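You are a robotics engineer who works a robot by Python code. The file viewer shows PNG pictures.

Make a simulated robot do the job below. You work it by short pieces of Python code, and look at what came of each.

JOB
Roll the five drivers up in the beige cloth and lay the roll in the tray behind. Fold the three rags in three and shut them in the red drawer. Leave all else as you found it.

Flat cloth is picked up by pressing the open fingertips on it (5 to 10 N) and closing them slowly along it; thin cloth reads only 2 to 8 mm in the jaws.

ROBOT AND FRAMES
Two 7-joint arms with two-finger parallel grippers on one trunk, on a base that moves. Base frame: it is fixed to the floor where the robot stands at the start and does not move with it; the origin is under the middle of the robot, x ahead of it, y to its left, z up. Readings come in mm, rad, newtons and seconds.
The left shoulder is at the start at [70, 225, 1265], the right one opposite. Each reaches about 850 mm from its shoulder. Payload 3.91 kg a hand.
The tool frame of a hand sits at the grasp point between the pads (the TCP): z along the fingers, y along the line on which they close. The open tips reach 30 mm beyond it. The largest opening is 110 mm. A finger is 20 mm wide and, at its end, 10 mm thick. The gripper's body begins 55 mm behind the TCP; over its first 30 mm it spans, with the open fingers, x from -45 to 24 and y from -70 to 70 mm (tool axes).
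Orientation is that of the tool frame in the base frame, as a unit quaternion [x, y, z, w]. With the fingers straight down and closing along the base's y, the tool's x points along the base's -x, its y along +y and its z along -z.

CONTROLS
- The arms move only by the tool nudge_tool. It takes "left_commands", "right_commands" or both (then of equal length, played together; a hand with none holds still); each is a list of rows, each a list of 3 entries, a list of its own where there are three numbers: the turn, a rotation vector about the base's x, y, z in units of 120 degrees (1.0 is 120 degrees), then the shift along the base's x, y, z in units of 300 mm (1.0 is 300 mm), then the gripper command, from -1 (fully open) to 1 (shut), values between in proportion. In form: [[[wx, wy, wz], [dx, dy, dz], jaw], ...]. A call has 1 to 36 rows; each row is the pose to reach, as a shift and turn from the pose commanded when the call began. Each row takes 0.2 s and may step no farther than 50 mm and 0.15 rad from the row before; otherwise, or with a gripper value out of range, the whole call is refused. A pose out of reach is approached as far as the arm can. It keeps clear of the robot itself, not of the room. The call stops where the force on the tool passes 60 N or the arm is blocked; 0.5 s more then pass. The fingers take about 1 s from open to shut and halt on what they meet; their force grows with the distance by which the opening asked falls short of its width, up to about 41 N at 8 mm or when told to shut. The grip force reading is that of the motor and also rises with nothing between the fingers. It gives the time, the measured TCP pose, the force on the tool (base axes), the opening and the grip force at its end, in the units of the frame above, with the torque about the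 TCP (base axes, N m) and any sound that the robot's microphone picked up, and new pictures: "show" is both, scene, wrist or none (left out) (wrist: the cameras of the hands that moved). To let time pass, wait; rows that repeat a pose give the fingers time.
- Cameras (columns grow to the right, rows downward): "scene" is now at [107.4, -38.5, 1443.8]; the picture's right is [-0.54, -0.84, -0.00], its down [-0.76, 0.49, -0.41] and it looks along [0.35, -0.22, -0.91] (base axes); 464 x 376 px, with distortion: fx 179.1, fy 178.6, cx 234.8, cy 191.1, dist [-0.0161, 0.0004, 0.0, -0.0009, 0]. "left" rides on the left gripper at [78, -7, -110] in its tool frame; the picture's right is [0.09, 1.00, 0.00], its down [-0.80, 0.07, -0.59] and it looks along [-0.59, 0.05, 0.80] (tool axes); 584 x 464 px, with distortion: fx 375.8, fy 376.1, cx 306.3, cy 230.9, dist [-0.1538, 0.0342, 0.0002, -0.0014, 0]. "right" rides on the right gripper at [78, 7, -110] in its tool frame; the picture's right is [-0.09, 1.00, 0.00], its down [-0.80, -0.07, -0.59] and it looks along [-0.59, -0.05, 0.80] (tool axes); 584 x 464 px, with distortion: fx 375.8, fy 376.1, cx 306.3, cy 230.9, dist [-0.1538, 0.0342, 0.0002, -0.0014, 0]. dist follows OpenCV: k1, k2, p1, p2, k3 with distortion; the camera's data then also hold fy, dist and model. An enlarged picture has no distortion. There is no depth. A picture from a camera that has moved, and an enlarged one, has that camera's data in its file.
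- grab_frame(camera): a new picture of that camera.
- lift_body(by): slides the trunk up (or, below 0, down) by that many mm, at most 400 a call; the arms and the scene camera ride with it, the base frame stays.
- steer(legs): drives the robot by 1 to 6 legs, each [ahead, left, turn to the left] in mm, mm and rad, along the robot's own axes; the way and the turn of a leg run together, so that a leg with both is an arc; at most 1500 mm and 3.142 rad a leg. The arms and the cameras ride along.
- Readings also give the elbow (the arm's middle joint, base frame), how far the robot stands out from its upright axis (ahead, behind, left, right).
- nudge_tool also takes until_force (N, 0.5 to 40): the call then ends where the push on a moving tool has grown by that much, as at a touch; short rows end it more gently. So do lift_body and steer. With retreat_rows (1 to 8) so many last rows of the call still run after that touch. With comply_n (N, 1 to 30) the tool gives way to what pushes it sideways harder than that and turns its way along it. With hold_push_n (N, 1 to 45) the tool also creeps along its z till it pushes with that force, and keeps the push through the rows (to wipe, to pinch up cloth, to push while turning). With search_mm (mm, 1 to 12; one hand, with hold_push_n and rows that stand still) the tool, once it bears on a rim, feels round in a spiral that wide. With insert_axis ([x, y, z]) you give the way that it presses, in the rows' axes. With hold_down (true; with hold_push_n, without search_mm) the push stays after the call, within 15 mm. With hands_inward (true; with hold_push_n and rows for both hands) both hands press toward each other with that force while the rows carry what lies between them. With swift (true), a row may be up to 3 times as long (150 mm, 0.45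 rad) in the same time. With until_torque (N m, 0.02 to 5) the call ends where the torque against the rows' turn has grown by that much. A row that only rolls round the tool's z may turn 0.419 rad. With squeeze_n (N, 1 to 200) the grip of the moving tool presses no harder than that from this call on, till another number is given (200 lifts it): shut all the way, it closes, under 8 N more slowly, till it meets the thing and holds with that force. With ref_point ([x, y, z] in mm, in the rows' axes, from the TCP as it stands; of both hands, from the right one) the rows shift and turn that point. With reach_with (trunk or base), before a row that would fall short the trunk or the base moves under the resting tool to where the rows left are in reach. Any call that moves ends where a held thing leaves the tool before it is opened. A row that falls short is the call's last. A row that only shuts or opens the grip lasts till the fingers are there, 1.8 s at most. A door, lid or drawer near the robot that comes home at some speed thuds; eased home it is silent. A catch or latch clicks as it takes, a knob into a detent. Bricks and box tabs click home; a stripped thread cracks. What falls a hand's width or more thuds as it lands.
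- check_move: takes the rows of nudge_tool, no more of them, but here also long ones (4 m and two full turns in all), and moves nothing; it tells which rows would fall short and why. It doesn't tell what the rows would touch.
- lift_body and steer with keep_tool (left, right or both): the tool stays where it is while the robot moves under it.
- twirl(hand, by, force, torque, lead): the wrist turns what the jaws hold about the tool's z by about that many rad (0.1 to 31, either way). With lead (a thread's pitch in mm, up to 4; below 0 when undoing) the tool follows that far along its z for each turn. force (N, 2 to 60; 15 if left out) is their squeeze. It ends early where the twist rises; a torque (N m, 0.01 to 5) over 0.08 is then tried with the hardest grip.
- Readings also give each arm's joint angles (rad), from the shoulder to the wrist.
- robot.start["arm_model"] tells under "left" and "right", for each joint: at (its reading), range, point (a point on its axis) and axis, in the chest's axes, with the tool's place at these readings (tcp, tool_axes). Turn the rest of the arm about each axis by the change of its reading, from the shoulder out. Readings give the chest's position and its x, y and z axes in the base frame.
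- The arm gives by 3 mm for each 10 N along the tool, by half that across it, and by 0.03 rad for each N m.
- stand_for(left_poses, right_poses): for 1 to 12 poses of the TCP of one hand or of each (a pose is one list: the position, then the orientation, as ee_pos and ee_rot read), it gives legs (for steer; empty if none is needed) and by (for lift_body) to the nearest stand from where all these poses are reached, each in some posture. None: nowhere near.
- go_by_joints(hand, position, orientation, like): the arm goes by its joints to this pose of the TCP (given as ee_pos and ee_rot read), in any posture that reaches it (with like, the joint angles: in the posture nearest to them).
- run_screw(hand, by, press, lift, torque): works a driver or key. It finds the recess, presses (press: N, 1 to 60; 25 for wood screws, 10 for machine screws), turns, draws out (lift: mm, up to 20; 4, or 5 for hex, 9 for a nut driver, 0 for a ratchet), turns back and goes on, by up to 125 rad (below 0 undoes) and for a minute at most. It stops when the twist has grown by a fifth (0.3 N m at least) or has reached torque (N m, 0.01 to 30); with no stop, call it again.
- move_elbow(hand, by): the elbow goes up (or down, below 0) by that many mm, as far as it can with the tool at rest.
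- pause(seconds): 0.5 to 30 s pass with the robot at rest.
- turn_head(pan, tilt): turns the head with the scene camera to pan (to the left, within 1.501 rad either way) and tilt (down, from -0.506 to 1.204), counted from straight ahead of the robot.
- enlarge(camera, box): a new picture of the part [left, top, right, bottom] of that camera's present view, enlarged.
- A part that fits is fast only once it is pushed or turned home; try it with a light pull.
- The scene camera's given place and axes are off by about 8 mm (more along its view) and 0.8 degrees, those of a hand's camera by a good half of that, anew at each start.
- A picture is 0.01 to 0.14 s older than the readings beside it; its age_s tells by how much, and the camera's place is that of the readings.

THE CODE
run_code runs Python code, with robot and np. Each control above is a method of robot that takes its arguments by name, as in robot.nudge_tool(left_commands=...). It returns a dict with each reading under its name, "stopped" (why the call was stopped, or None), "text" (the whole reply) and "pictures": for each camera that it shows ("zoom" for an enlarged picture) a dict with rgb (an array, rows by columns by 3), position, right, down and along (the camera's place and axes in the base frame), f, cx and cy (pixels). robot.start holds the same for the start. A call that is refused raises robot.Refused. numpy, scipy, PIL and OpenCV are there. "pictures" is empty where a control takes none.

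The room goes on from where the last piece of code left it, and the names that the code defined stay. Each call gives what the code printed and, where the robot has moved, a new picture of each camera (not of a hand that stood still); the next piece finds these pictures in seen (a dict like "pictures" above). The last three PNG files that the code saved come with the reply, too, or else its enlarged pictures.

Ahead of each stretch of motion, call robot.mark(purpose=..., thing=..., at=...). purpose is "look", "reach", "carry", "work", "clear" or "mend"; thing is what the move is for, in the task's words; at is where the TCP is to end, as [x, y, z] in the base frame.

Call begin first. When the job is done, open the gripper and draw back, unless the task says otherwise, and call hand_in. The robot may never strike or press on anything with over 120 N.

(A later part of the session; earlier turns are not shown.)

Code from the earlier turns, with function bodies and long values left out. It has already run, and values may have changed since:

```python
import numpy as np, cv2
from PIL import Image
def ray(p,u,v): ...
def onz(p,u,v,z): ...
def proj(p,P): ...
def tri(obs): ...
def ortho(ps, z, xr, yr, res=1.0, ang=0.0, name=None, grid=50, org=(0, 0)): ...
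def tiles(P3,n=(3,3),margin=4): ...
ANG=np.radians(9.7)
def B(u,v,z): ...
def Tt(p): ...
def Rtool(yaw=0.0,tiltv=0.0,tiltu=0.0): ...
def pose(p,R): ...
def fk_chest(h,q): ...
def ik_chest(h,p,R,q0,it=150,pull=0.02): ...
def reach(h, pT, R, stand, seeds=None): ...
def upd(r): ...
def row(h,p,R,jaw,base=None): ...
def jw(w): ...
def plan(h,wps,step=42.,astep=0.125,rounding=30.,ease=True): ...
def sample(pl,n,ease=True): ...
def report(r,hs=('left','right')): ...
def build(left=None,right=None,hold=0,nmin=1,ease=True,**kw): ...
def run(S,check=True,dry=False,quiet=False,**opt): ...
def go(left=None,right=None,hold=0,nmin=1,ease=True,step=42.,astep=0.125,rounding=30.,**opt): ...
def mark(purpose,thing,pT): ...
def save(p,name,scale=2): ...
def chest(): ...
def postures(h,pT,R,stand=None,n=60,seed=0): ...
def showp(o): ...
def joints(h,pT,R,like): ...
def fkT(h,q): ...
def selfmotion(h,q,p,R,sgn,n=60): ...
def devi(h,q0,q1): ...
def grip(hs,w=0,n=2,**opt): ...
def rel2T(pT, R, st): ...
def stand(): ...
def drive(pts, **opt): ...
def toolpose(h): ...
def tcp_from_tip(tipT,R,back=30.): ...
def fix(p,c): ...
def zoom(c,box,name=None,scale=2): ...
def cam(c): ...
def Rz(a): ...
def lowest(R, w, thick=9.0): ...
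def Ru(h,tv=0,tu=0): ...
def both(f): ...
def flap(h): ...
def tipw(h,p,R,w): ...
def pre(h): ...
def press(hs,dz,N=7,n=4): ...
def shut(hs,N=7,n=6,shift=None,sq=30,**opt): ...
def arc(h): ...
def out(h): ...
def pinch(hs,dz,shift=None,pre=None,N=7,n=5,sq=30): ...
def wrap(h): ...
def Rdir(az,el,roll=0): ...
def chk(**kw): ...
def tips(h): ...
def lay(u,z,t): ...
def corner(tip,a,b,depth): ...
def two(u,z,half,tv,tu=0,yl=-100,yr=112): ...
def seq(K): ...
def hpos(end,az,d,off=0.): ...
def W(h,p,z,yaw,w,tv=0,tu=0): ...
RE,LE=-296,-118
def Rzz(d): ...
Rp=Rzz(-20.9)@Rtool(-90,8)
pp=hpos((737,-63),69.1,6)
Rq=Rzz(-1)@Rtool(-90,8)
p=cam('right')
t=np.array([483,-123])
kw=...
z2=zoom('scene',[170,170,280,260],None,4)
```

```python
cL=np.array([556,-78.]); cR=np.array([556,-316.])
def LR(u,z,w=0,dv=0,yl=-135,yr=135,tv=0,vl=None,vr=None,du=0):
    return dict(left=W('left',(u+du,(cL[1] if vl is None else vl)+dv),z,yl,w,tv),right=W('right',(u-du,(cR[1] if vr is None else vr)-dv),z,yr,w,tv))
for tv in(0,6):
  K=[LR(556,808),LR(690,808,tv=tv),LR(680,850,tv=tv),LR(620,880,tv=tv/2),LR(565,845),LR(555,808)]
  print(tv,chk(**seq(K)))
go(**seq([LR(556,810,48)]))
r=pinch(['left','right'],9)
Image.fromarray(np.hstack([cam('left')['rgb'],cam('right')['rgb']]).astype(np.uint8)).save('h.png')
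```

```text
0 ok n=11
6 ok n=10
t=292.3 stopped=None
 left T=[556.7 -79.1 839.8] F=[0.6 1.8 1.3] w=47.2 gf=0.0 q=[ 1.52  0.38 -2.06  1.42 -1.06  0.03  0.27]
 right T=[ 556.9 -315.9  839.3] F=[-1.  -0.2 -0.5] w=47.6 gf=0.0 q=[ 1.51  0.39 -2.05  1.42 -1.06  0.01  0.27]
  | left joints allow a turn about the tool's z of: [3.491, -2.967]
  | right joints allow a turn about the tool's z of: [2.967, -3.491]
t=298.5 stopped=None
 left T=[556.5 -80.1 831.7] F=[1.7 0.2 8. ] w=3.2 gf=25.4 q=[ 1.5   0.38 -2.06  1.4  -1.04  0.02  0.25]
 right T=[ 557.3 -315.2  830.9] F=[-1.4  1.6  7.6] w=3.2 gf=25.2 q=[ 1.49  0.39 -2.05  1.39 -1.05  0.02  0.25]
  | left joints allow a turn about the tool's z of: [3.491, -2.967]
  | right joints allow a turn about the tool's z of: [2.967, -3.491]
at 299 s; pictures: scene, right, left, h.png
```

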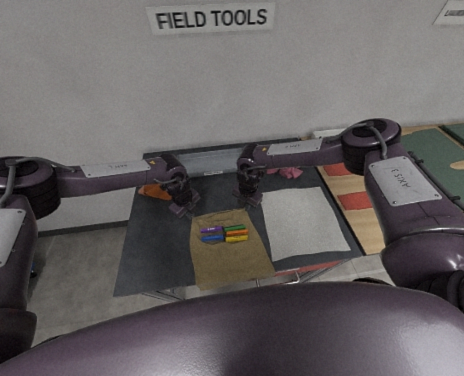

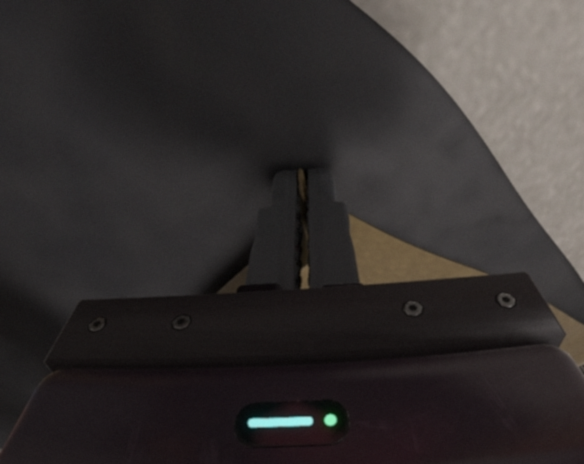

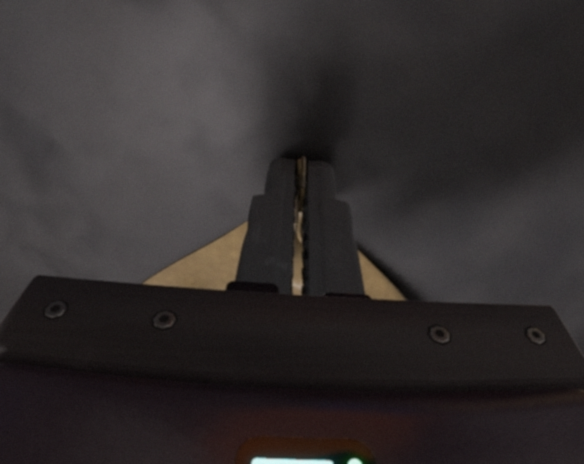

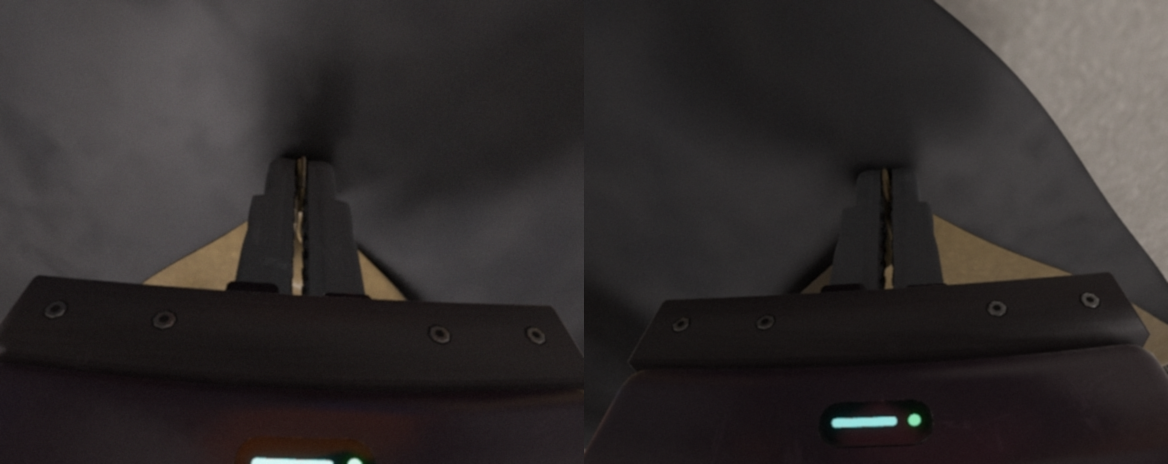

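```python
cL[1]=-79;cR[1]=-315.5
mark('work','beige cloth',(688,-79,838))
go(**seq([LR(560,807),LR(688,807)]),step=25,rounding=5)
z2=zoom('scene',[165,150,295,300],None,3)
ortho([z2],805,(280,720),(-400,-20),0.5,ang=ANG,name='c.png',grid=20)
```

```text
t=300.4 stopped=None
 left T=[691.6 -79.2 832.9] F=[-1.6 -2.  -0.4] w=3.2 gf=25.1 q=[ 1.36 -0.14 -2.35  0.32 -1.05  0.6  -0.09]
 right T=[ 690.9 -315.3  833.1] F=[-1.5  2.4 -1.5] w=3.2 gf=25.3 q=[ 1.38 -0.09 -2.25  0.39 -1.08  0.49 -0.11]
  | left joints allow a turn about the tool's z of: [3.142, -3.142]
  | right joints allow a turn about the tool's z of: [3.142, -3.142]
at 300 s; pictures: scene, right, left, c.png
```

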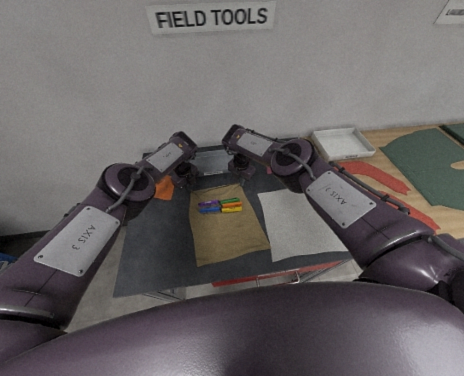

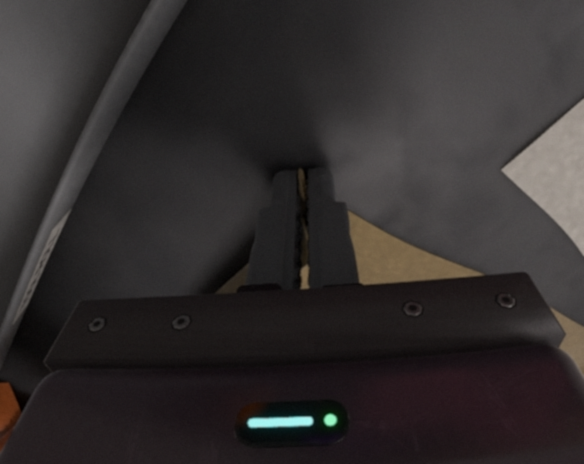

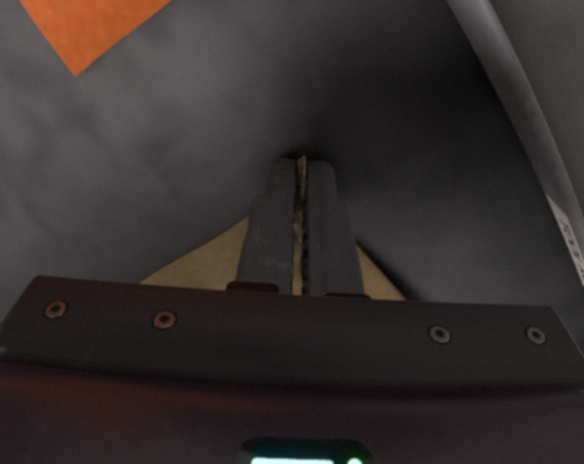

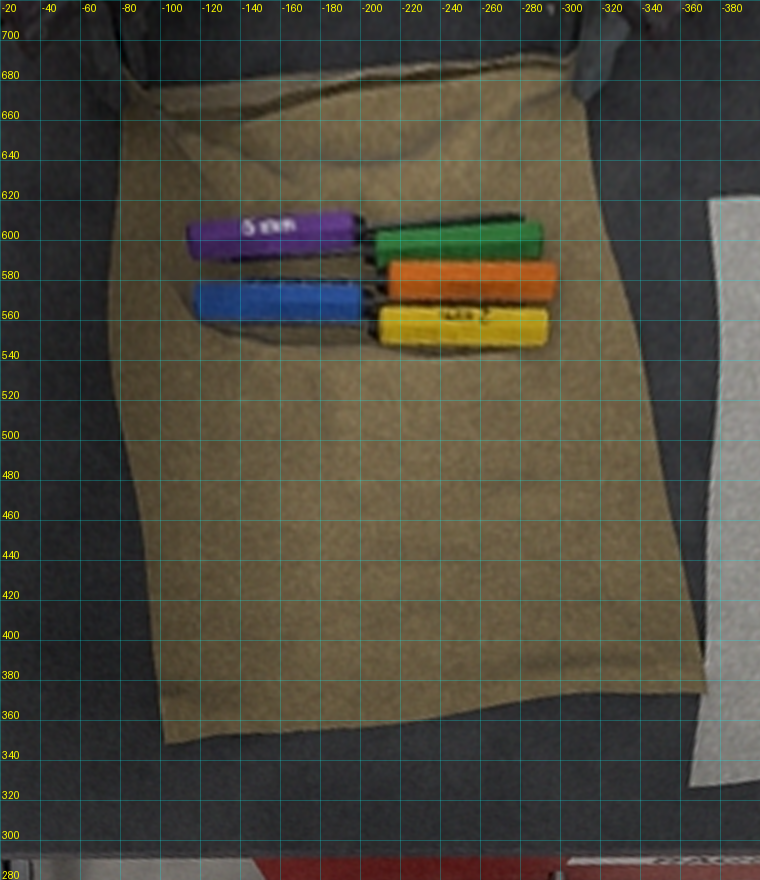

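```python
K=[LR(678,842),LR(648,868),LR(608,876),LR(570,858),LR(548,832,dv=-1),LR(541,812,dv=-2)]
print(chk(**seq(K),step=22))
mark('work','beige cloth',(541,-81,842))
go(**seq(K),step=22,rounding=15)
z2=zoom('scene',[165,150,295,300],None,3)
ortho([z2],810,(320,680),(-400,-20),0.5,ang=ANG,name='c.png',grid=20)
z3=zoom('scene',[185,180,265,245],'a.png',2)
```

```text
ok n=11
t=303.0 stopped=None
 left T=[540.8 -79.6 838.9] F=[-0.2 -0.6  2.1] w=3.2 gf=24.9 q=[ 1.44  0.44 -1.93  1.46 -1.15 -0.08  0.24]
 right T=[ 540.3 -314.1  838.9] F=[-1.3  1.1 -1.4] w=3.2 gf=25.0 q=[ 1.47  0.44 -1.98  1.49 -1.11 -0.07  0.28]
  | left joints allow a turn about the tool's z of: [3.491, -2.967]
  | right joints allow a turn about the tool's z of: [2.967, -3.491]
at 303 s; pictures: scene, right, left, c.png, a.png
```

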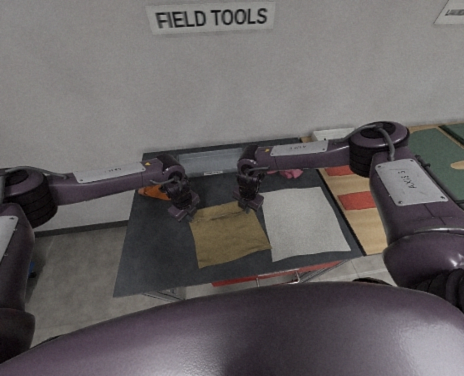

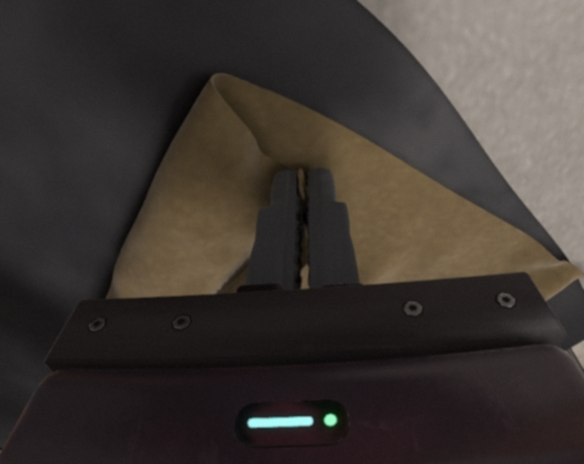

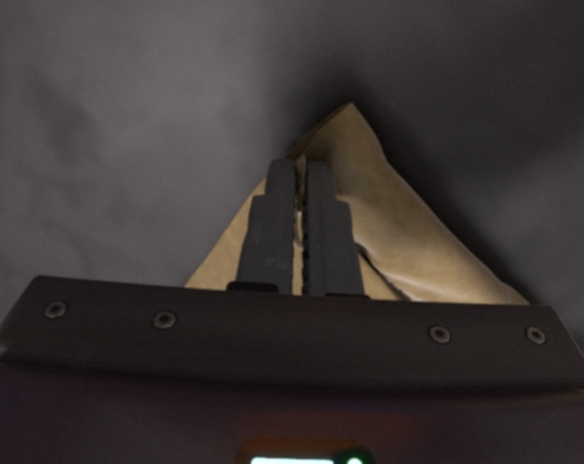

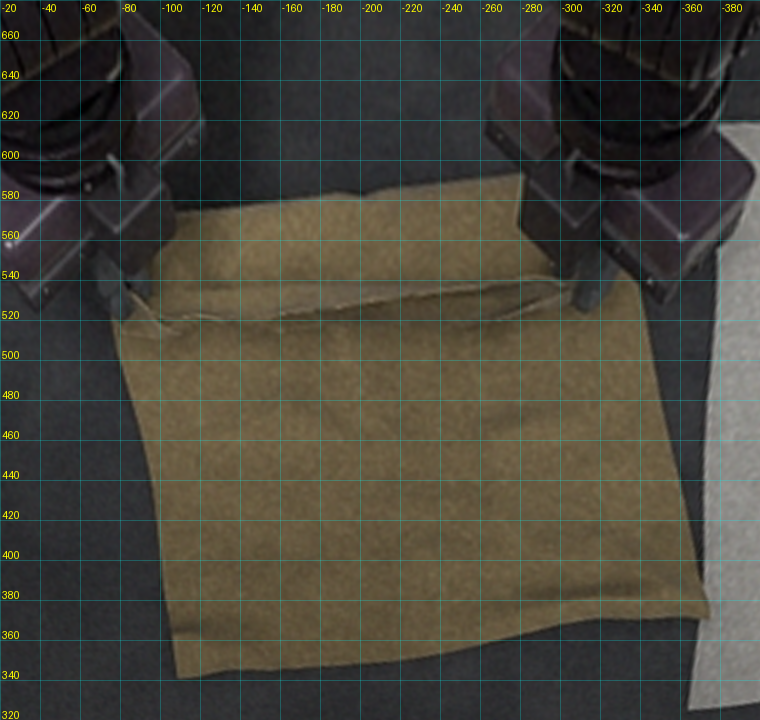

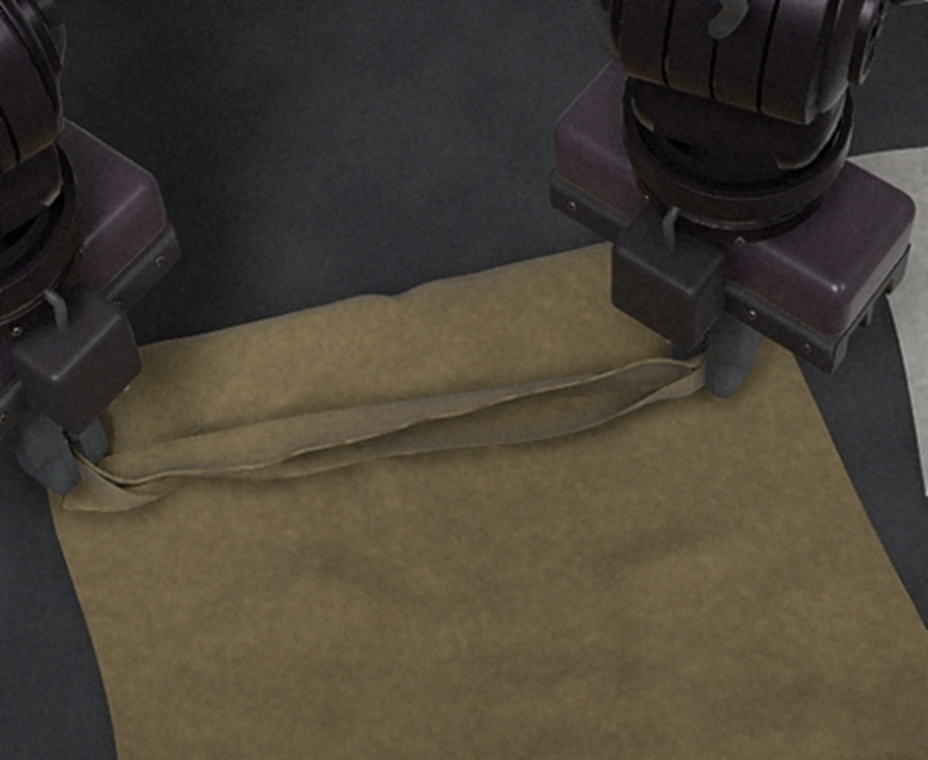

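```python
pl=cam('left');pr=cam('right')
a=ortho([pl],805,(480,640),(-180,-30),0.25,ang=ANG,name=None,grid=20)
b=ortho([pr],805,(480,640),(-380,-230),0.25,ang=ANG,name=None,grid=20)
ortho([pl],805,(480,640),(-180,-30),0.25,ang=ANG,name='a.png',grid=20)
ortho([pr],805,(480,640),(-380,-230),0.25,ang=ANG,name='b.png',grid=20)
z3=zoom('scene',[190,195,255,235],'c.png',3)
```

```text
at 303 s; pictures: a.png, b.png, c.png
```

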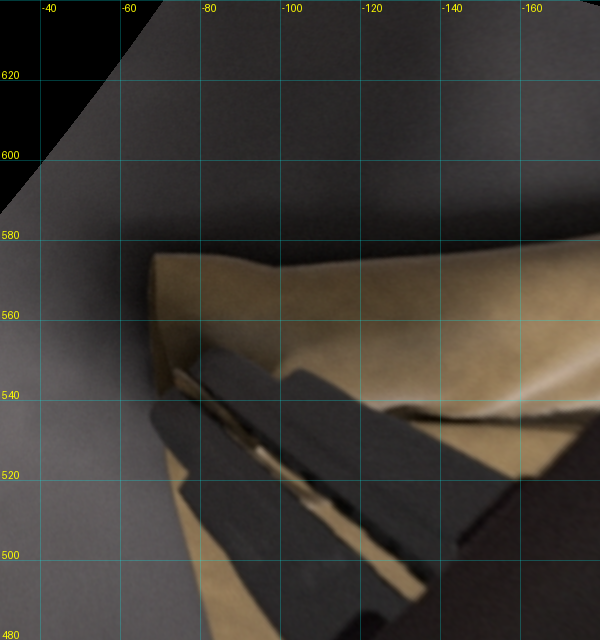

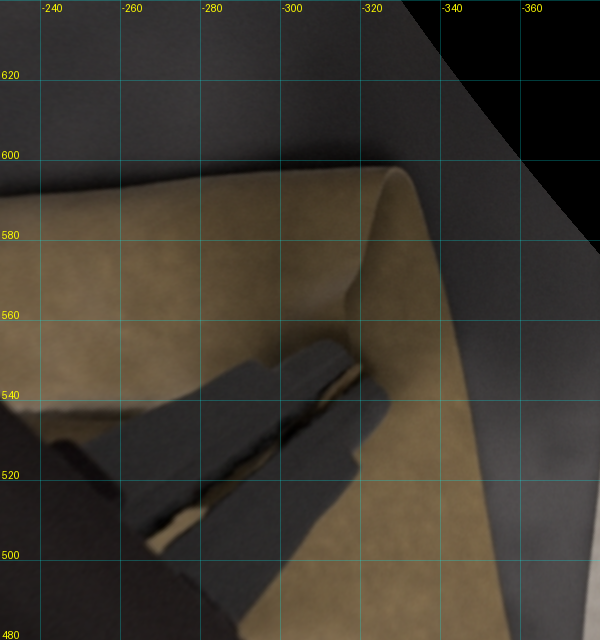

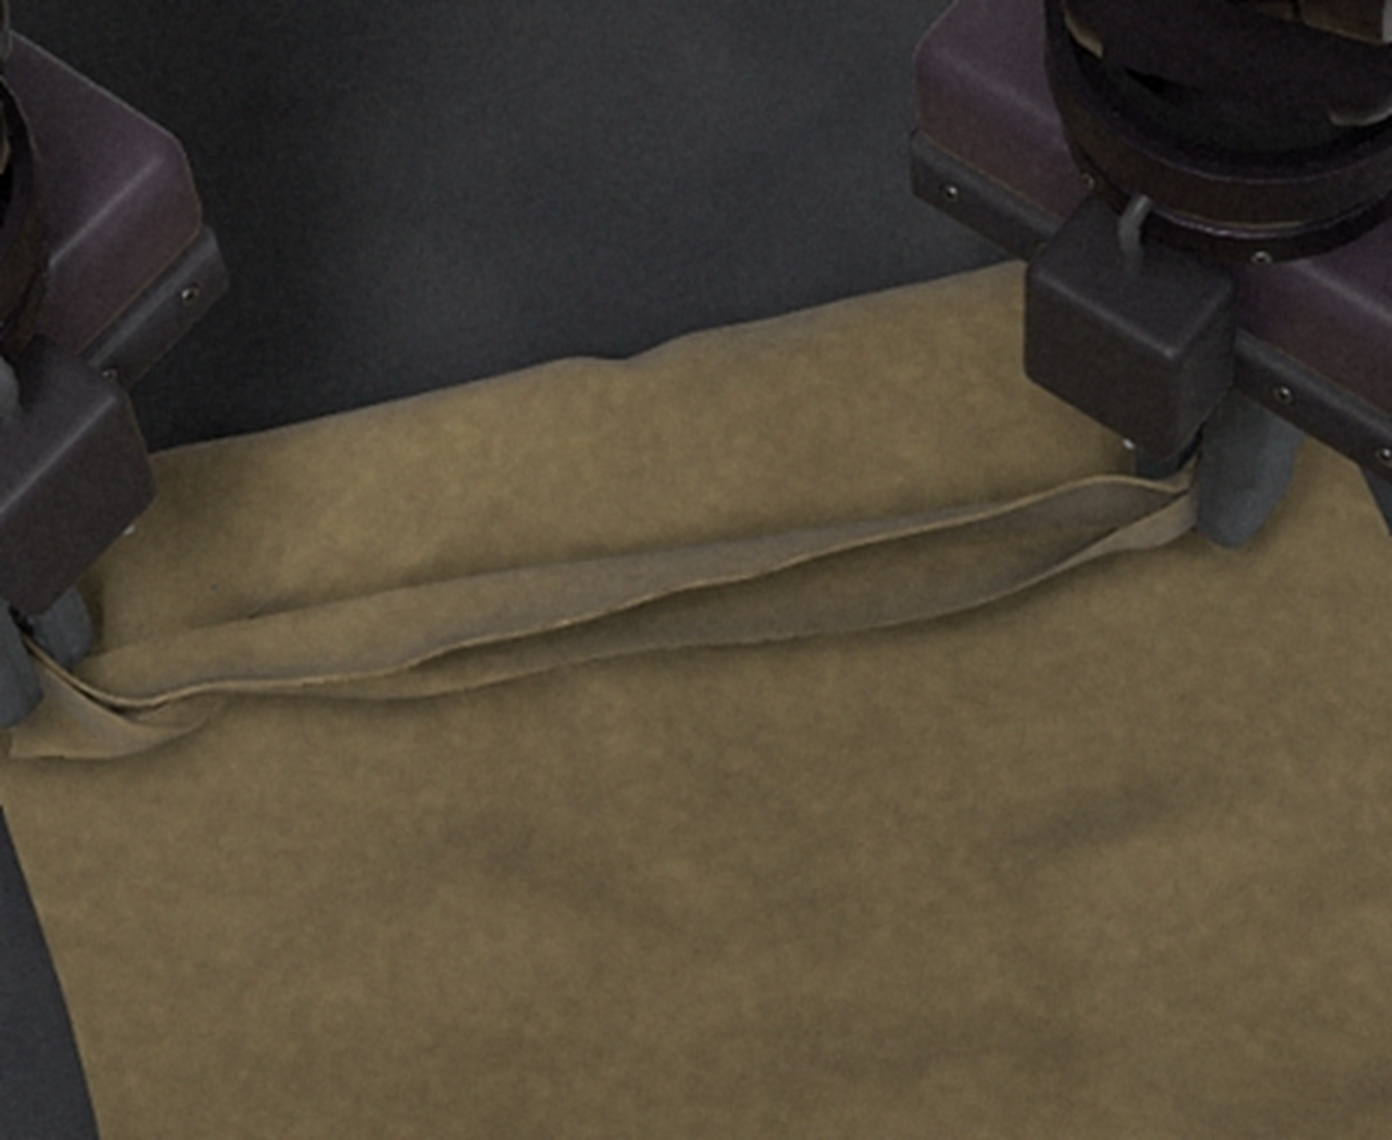

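```python
tL,azL=corner(np.array([342,-108.]),np.array([347,-200.]),np.array([440,-97.]),17); print(tL,azL)
for tv in(0,8,15):
    kw=dict(left=[W('left',(541,-79),845,-135,16),W('left',(450,-90),875,-85,40),W('left',tL,845,azL,48,tv)],
        right=[W('right',(540,-314),845,135,16),W('right',(460,-330),875,90,40),W('right',(388,-335),865,50,48,tv)])
    print(tv,chk(**kw))
```

```text
[ 355. -119.] -40.24240331006254
0 ok n=16
8 ok n=16
15 ok n=16
at 303 s; pictures: scene
```

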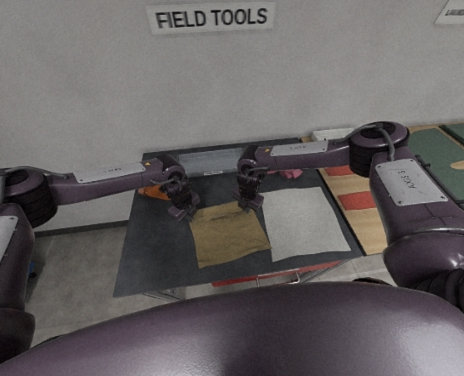

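```python
mark('clear','beige cloth',(541,-79,875))
grip(['left','right'],16,n=1,quiet=True)
mark('reach','beige cloth, tail corners',(*tL,875))
kw=dict(left=[W('left',(539,-77),850,-135,16),W('left',(450,-90),875,-85,40),W('left',tL,845,azL,48)],
        right=[W('right',(538,-316),850,135,16),W('right',(460,-330),875,90,40),W('right',(388,-335),865,50,48)])
go(**kw,astep=0.14)
z2=zoom('scene',[165,150,295,300],None,3)
ortho([z2],805,(300,660),(-400,-20),0.5,ang=ANG,name='c.png',grid=20)
ortho([cam('left')],802,(300,440),(-200,-60),0.25,ang=ANG,name='a.png',grid=20)
ortho([cam('right')],802,(320,460),(-420,-280),0.25,ang=ANG,name='b.png',grid=20)
```

```text
t=312.1 stopped=None
 left T=[ 354.7 -117.9  872.1] F=[0.7 1.  1.2] w=46.4 gf=0.0 q=[ 1.41  0.5  -1.92  2.12 -1.27 -0.34  2.46]
 right T=[ 386.7 -336.   892.1] F=[-0.8 -1.2 -1.9] w=46.4 gf=0.1 q=[ 1.51  0.72 -1.93  2.15 -1.26 -0.26  2.11]
  | left joints allow a turn about the tool's z of: [5.76, -0.524]
  | right joints allow a turn about the tool's z of: [0.873, -5.236]
at 312 s; pictures: scene, right, left, c.png, a.png, b.png
```

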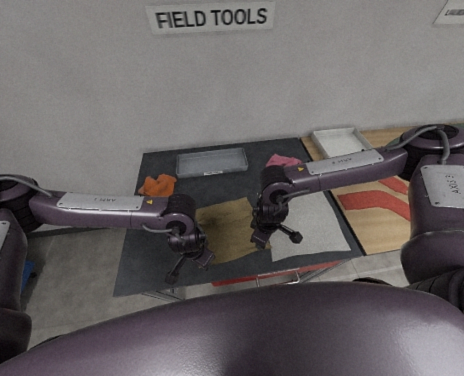

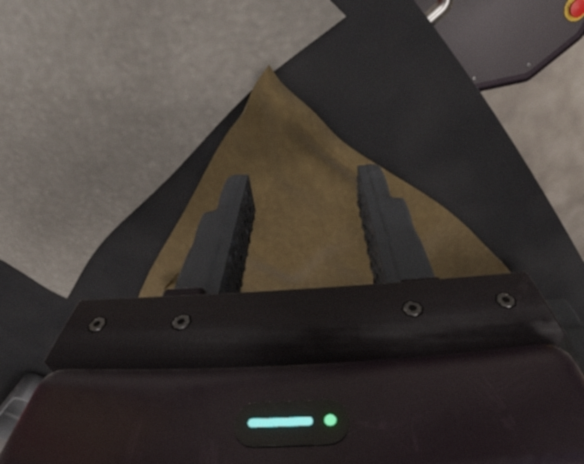

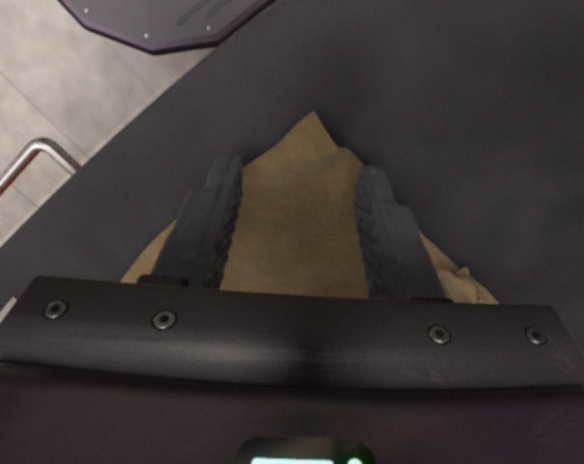

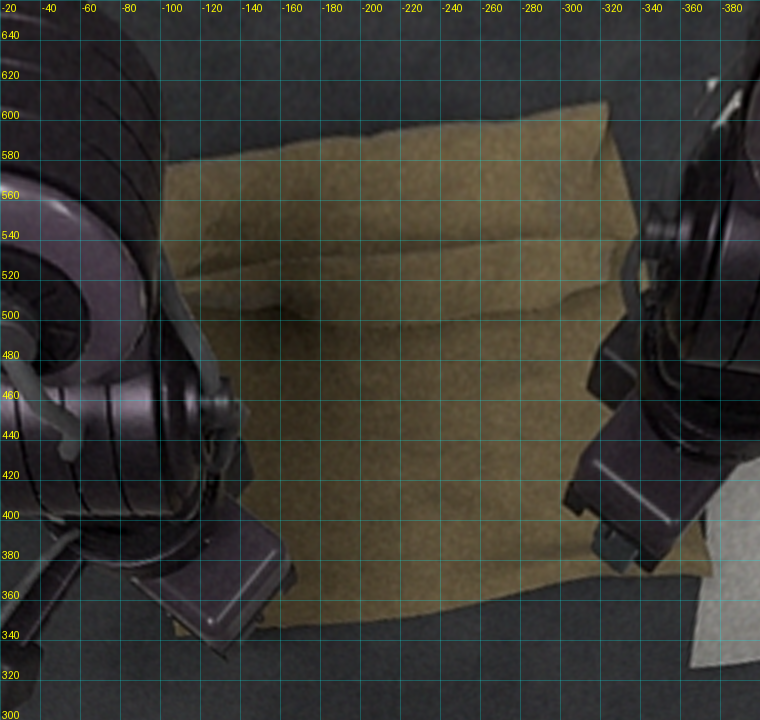

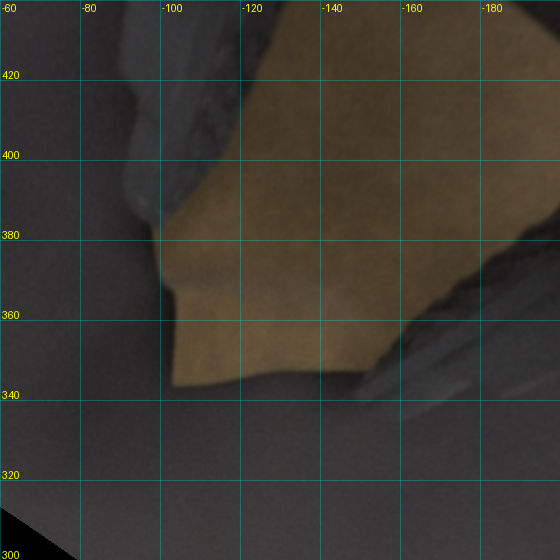

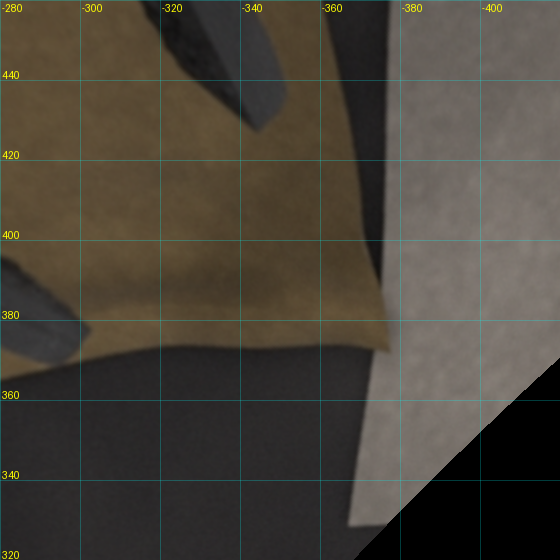

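```python
tL,azL=corner(np.array([343.5,-103.]),np.array([349,-200.]),np.array([440,-92.]),17); print(tL,azL)
mark('reach','beige cloth, tail corner',(*tL,831))
go(left=[W('left',tL,811,azL,46.5)])
r=pinch(['left'],8)
if 1<r['left_gripper_width']<6:
    mark('work','beige cloth',(tL[0]+3,tL[1]+32,838))
    go(left=[W('left',tL+[0,4],807,azL,0),W('left',tL+[0,32],808,azL,0)],right=[W('right',(390,-335),840,50,46.5)],step=15,rounding=4)
ortho([cam('right')],802,(320,460),(-420,-280),0.25,ang=ANG,name='b.png',grid=20)
z2=zoom('scene',[165,150,295,300],None,3)
ortho([z2],805,(300,660),(-400,-20),0.5,ang=ANG,name='c.png',grid=20)
```

```text
[ 356.5 -114. ] -40.125844575614074
t=312.8 stopped=None
 left T=[ 356.6 -112.   837.5] F=[-0.3 -0.2  1.7] w=46.4 gf=0.0 q=[ 1.35  0.51 -1.96  2.04 -1.2  -0.4   2.36]
  | left joints allow a turn about the tool's z of: [5.585, -0.698]
t=316.3 stopped=None
 left T=[ 357.3 -112.5  831.4] F=[1.6 2.3 7.9] w=2.4 gf=25.0 q=[ 1.33  0.5  -1.97  2.03 -1.19 -0.42  2.35]
  | left joints allow a turn about the tool's z of: [5.585, -0.698]
t=317.7 stopped=None
 left T=[355.4 -81.8 835.5] F=[-0.7  1.3 -1. ] w=2.4 gf=24.5 q=[ 1.35  0.62 -1.98  2.08 -1.18 -0.42  2.29]
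 right T=[ 389.1 -336.1  867.3] F=[-0.6 -0.5  0.5] w=46.4 gf=0.0 q=[ 1.45  0.7  -1.96  2.09 -1.21 -0.3   2.06]
  | left joints allow a turn about the tool's z of: [5.411, -0.698]
  | right joints allow a turn about the tool's z of: [1.047, -5.236]
at 318 s; pictures: scene, right, left, b.png, c.png
```

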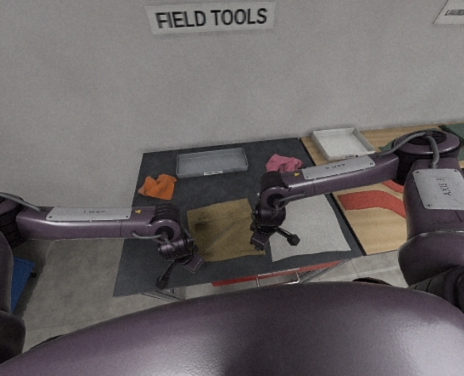

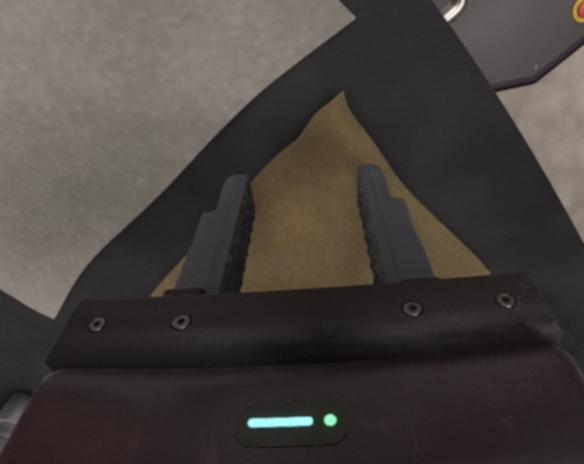

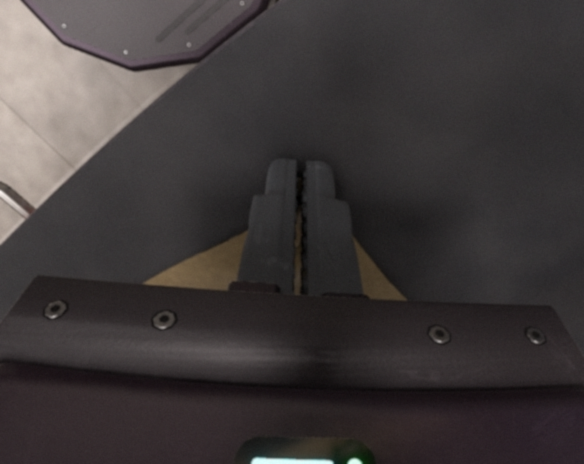

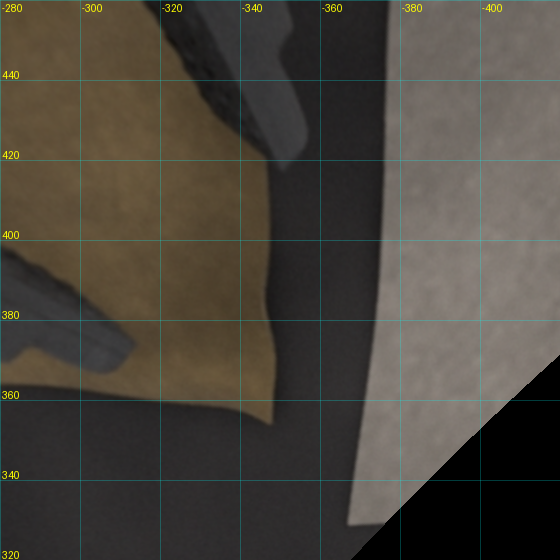

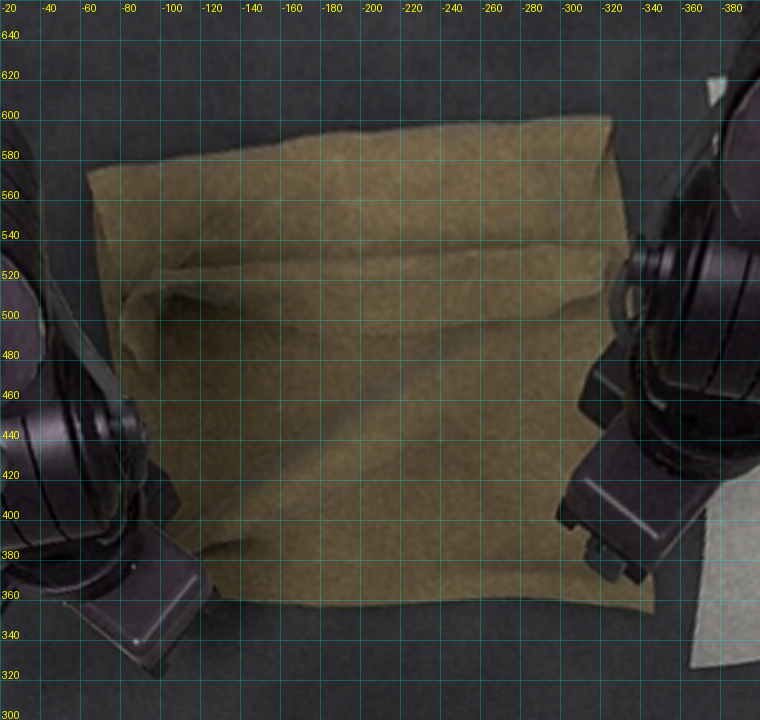

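```python
tR=np.array([367.5,-335.5]); azR=45
mark('reach','beige cloth, tail corner',(*tR,831))
go(right=[W('right',tR,812,azR,46.5)],left=[W('left',(356,-87),810,azL,0)])
r=pinch(['right'],8)
Image.fromarray(np.hstack([cam('left')['rgb'],cam('right')['rgb']]).astype(np.uint8)).save('h.png')
z2=zoom('scene',[165,150,295,300],None,3)
ortho([z2],805,(300,660),(-400,-20),0.5,ang=ANG,name='c.png',grid=20)
```

```text
t=318.4 stopped=None
 left T=[354.5 -86.9 837.1] F=[-0.4  1.  -1.4] w=2.4 gf=25.5 q=[ 1.35  0.6  -1.97  2.08 -1.19 -0.41  2.31]
 right T=[ 365.5 -336.7  839.5] F=[-0.4 -0.  -1.5] w=46.4 gf=0.0 q=[ 1.37  0.7  -1.99  2.09 -1.17 -0.39  2.14]
  | left joints allow a turn about the tool's z of: [5.585, -0.698]
  | right joints allow a turn about the tool's z of: [0.873, -5.236]
t=321.4 stopped=None
 right T=[ 367.4 -335.9  831.1] F=[ 0.7 -0.9  7.1] w=2.4 gf=27.7 q=[ 1.35  0.69 -1.99  2.07 -1.15 -0.41  2.12]
  | right joints allow a turn about the tool's z of: [0.873, -5.236]
at 321 s; pictures: scene, right, left, h.png, c.png
```

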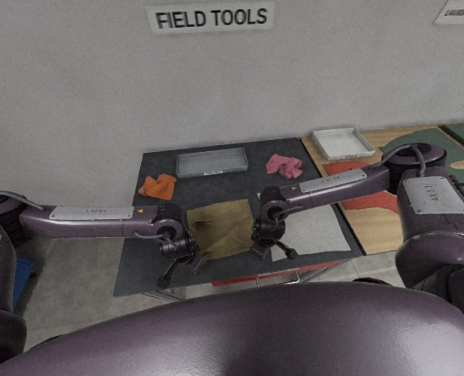

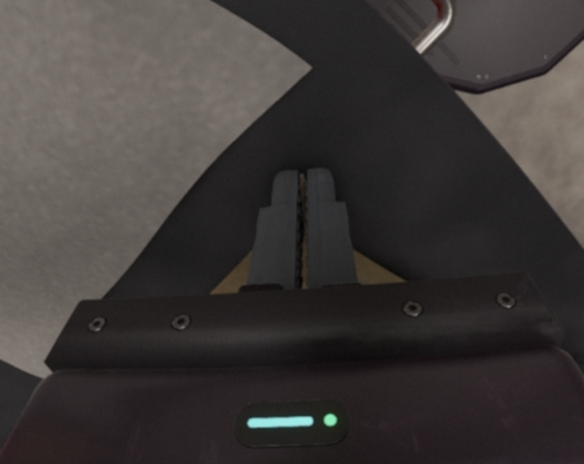

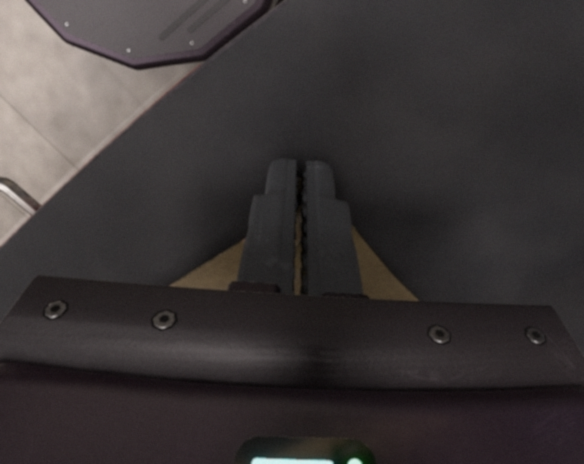

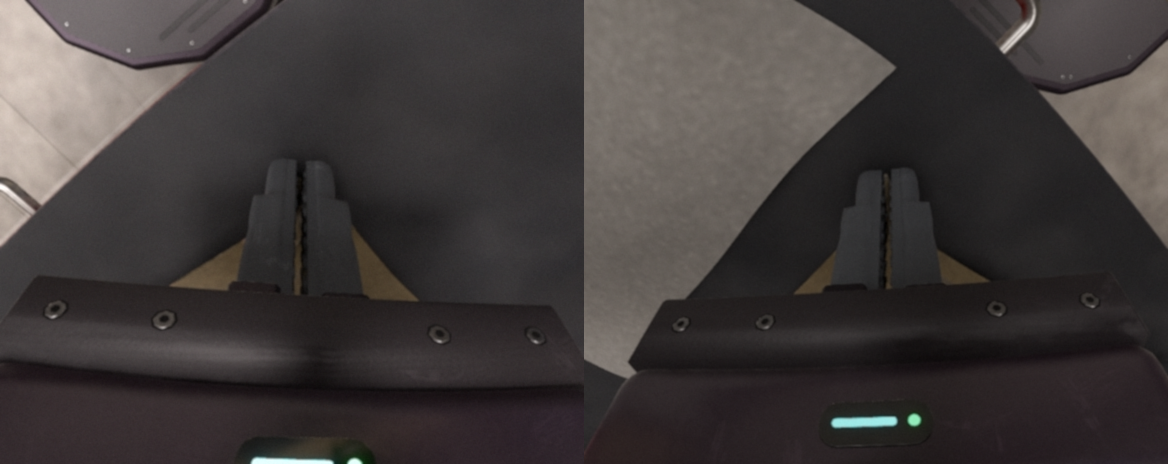

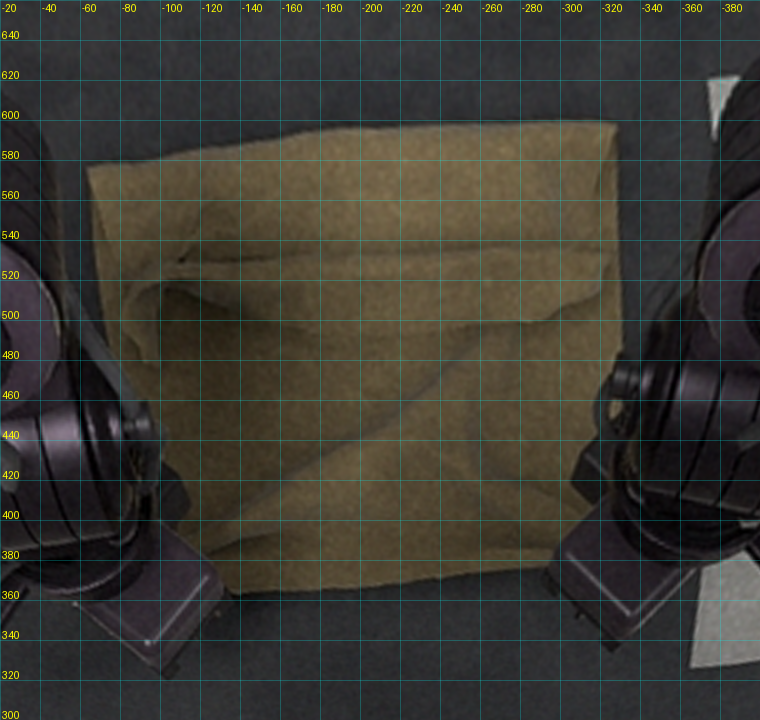

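```python
def PP(uL,zL,uR,zR,yl,yr,vl=-78,vr=-323,w=0,tv=0):
    return dict(left=W('left',(uL,vl),zL,yl,w,tv),right=W('right',(uR,vr),zR,yr,w,tv))
K=[PP(366,850,377,848,-48,52,-85,-333),PP(405,920,413,912,-60,62,-82,-329),PP(470,965,474,955,-72,73,-79,-326),PP(535,976,535,965,-82,82),
   PP(600,962,597,952,-90,90),PP(650,925,645,918,-90,90)]
K2=[PP(680,875,674,870,-90,90),PP(684,830,680,830,-90,90),PP(680,812,678,812,-90,90)]
print(chk(**seq(K+K2),step=30))
mark('work','beige cloth',(680,-78,842))
go(**seq(K+K2),step=30,rounding=20)
z2=zoom('scene',[165,150,295,300],None,3)
ortho([z2],810,(420,780),(-400,-20),0.5,ang=ANG,name='c.png',grid=20)
z3=zoom('scene',[180,165,265,235],'a.png',2)
```

```text
ok n=19
t=326.5 stopped=None
 left T=[679.3 -77.3 839.9] F=[1.8 0.1 0.5] w=2.4 gf=24.4 q=[ 1.45 -0.   -2.24  0.6  -1.05  0.45  0.77]
 right T=[ 676.7 -322.6  838.6] F=[-0.3 -0.7 -1.3] w=2.4 gf=27.9 q=[ 1.47  0.04 -2.24  0.68 -1.03  0.43  0.8 ]
  | left joints allow a turn about the tool's z of: [4.014, -2.618]
  | right joints allow a turn about the tool's z of: [2.793, -4.014]
at 327 s; pictures: scene, right, left, c.png, a.png
```

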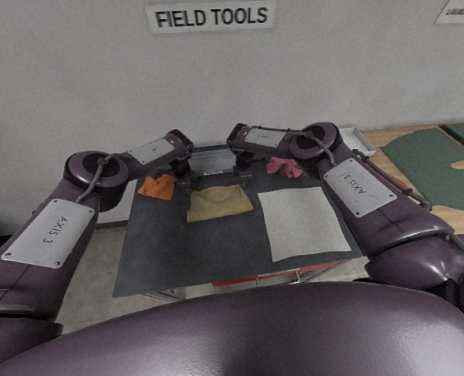

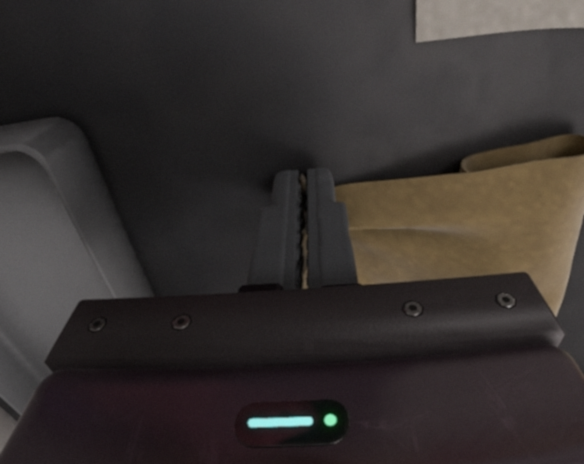

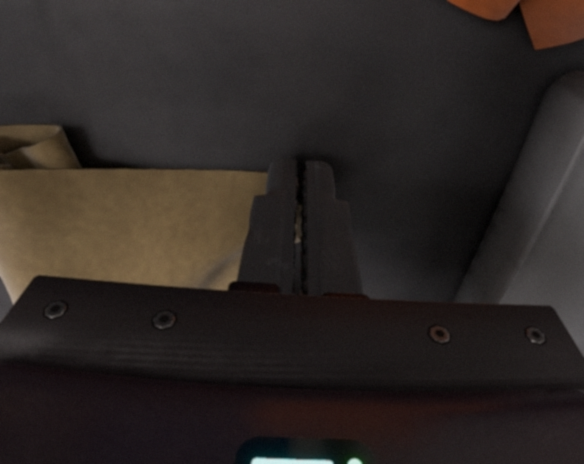

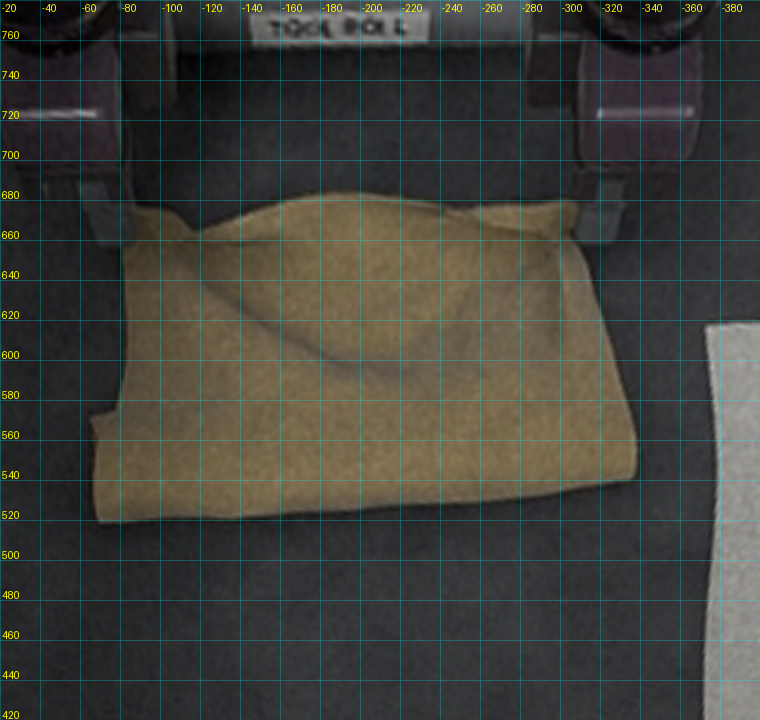

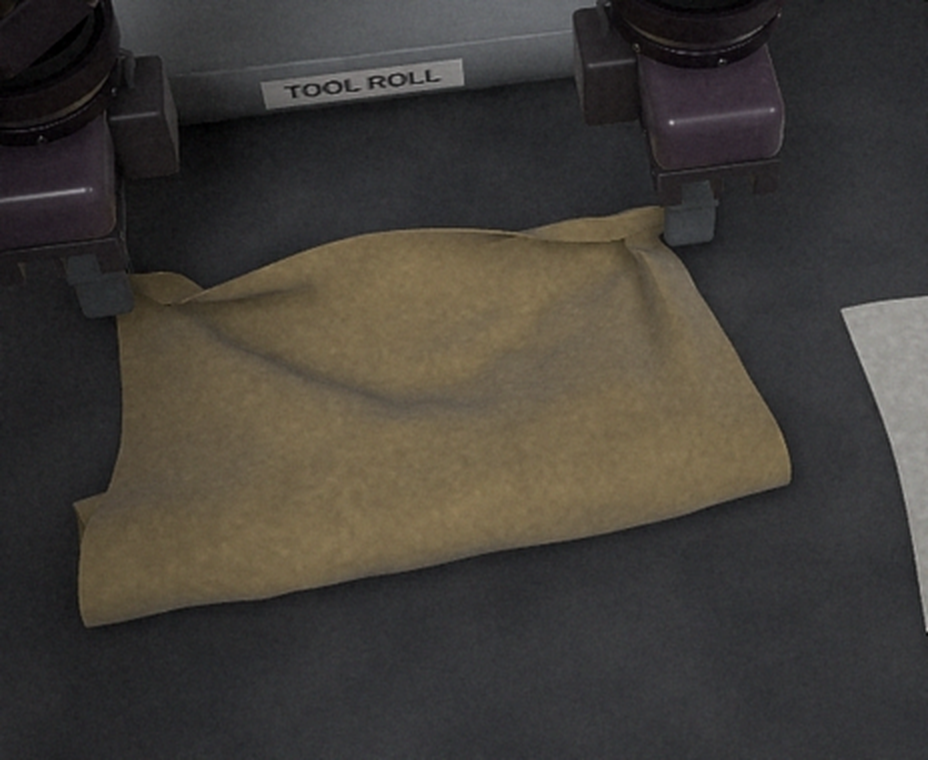

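```python
go(**seq([PP(676,808,676,808,-90,90,-70,-329)]),quiet=True)
mark('clear','beige cloth',(676,-70,870))
grip(['left','right'],16,n=1,quiet=True)
mark('reach','roll',(549,-82,885))
K=[PP(672,845,672,845,-90,90,-64,-335,16),PP(610,870,615,870,-88,92,-72,-328,60),PP(549,858,569,858,-85.5,94.5,-82,-320,84)]
go(**seq(K))
z2=zoom('scene',[165,150,295,300],None,3)
ortho([z2],810,(420,780),(-400,-20),0.5,ang=ANG,name='c.png',grid=20)
ortho([cam('left')],808,(480,700),(-200,-30),0.3,ang=ANG,name='a.png',grid=20)
ortho([cam('right')],808,(480,700),(-380,-210),0.3,ang=ANG,name='b.png',grid=20)
```

```text
t=330.2 stopped=None
 left T=[545.4 -81.2 886.4] F=[1.9 2.1 0.4] w=84.0 gf=0.0 q=[ 1.62  0.43 -2.02  1.55 -1.15  0.04  1.2 ]
 right T=[ 567.3 -321.3  885.2] F=[-0.3 -0.1 -1.4] w=84.0 gf=0.0 q=[ 1.64  0.41 -2.07  1.48 -1.11  0.1   1.01]
  | left joints allow a turn about the tool's z of: [4.363, -1.92]
  | right joints allow a turn about the tool's z of: [2.094, -4.189]
at 330 s; pictures: scene, right, left, c.png, a.png, b.png
```

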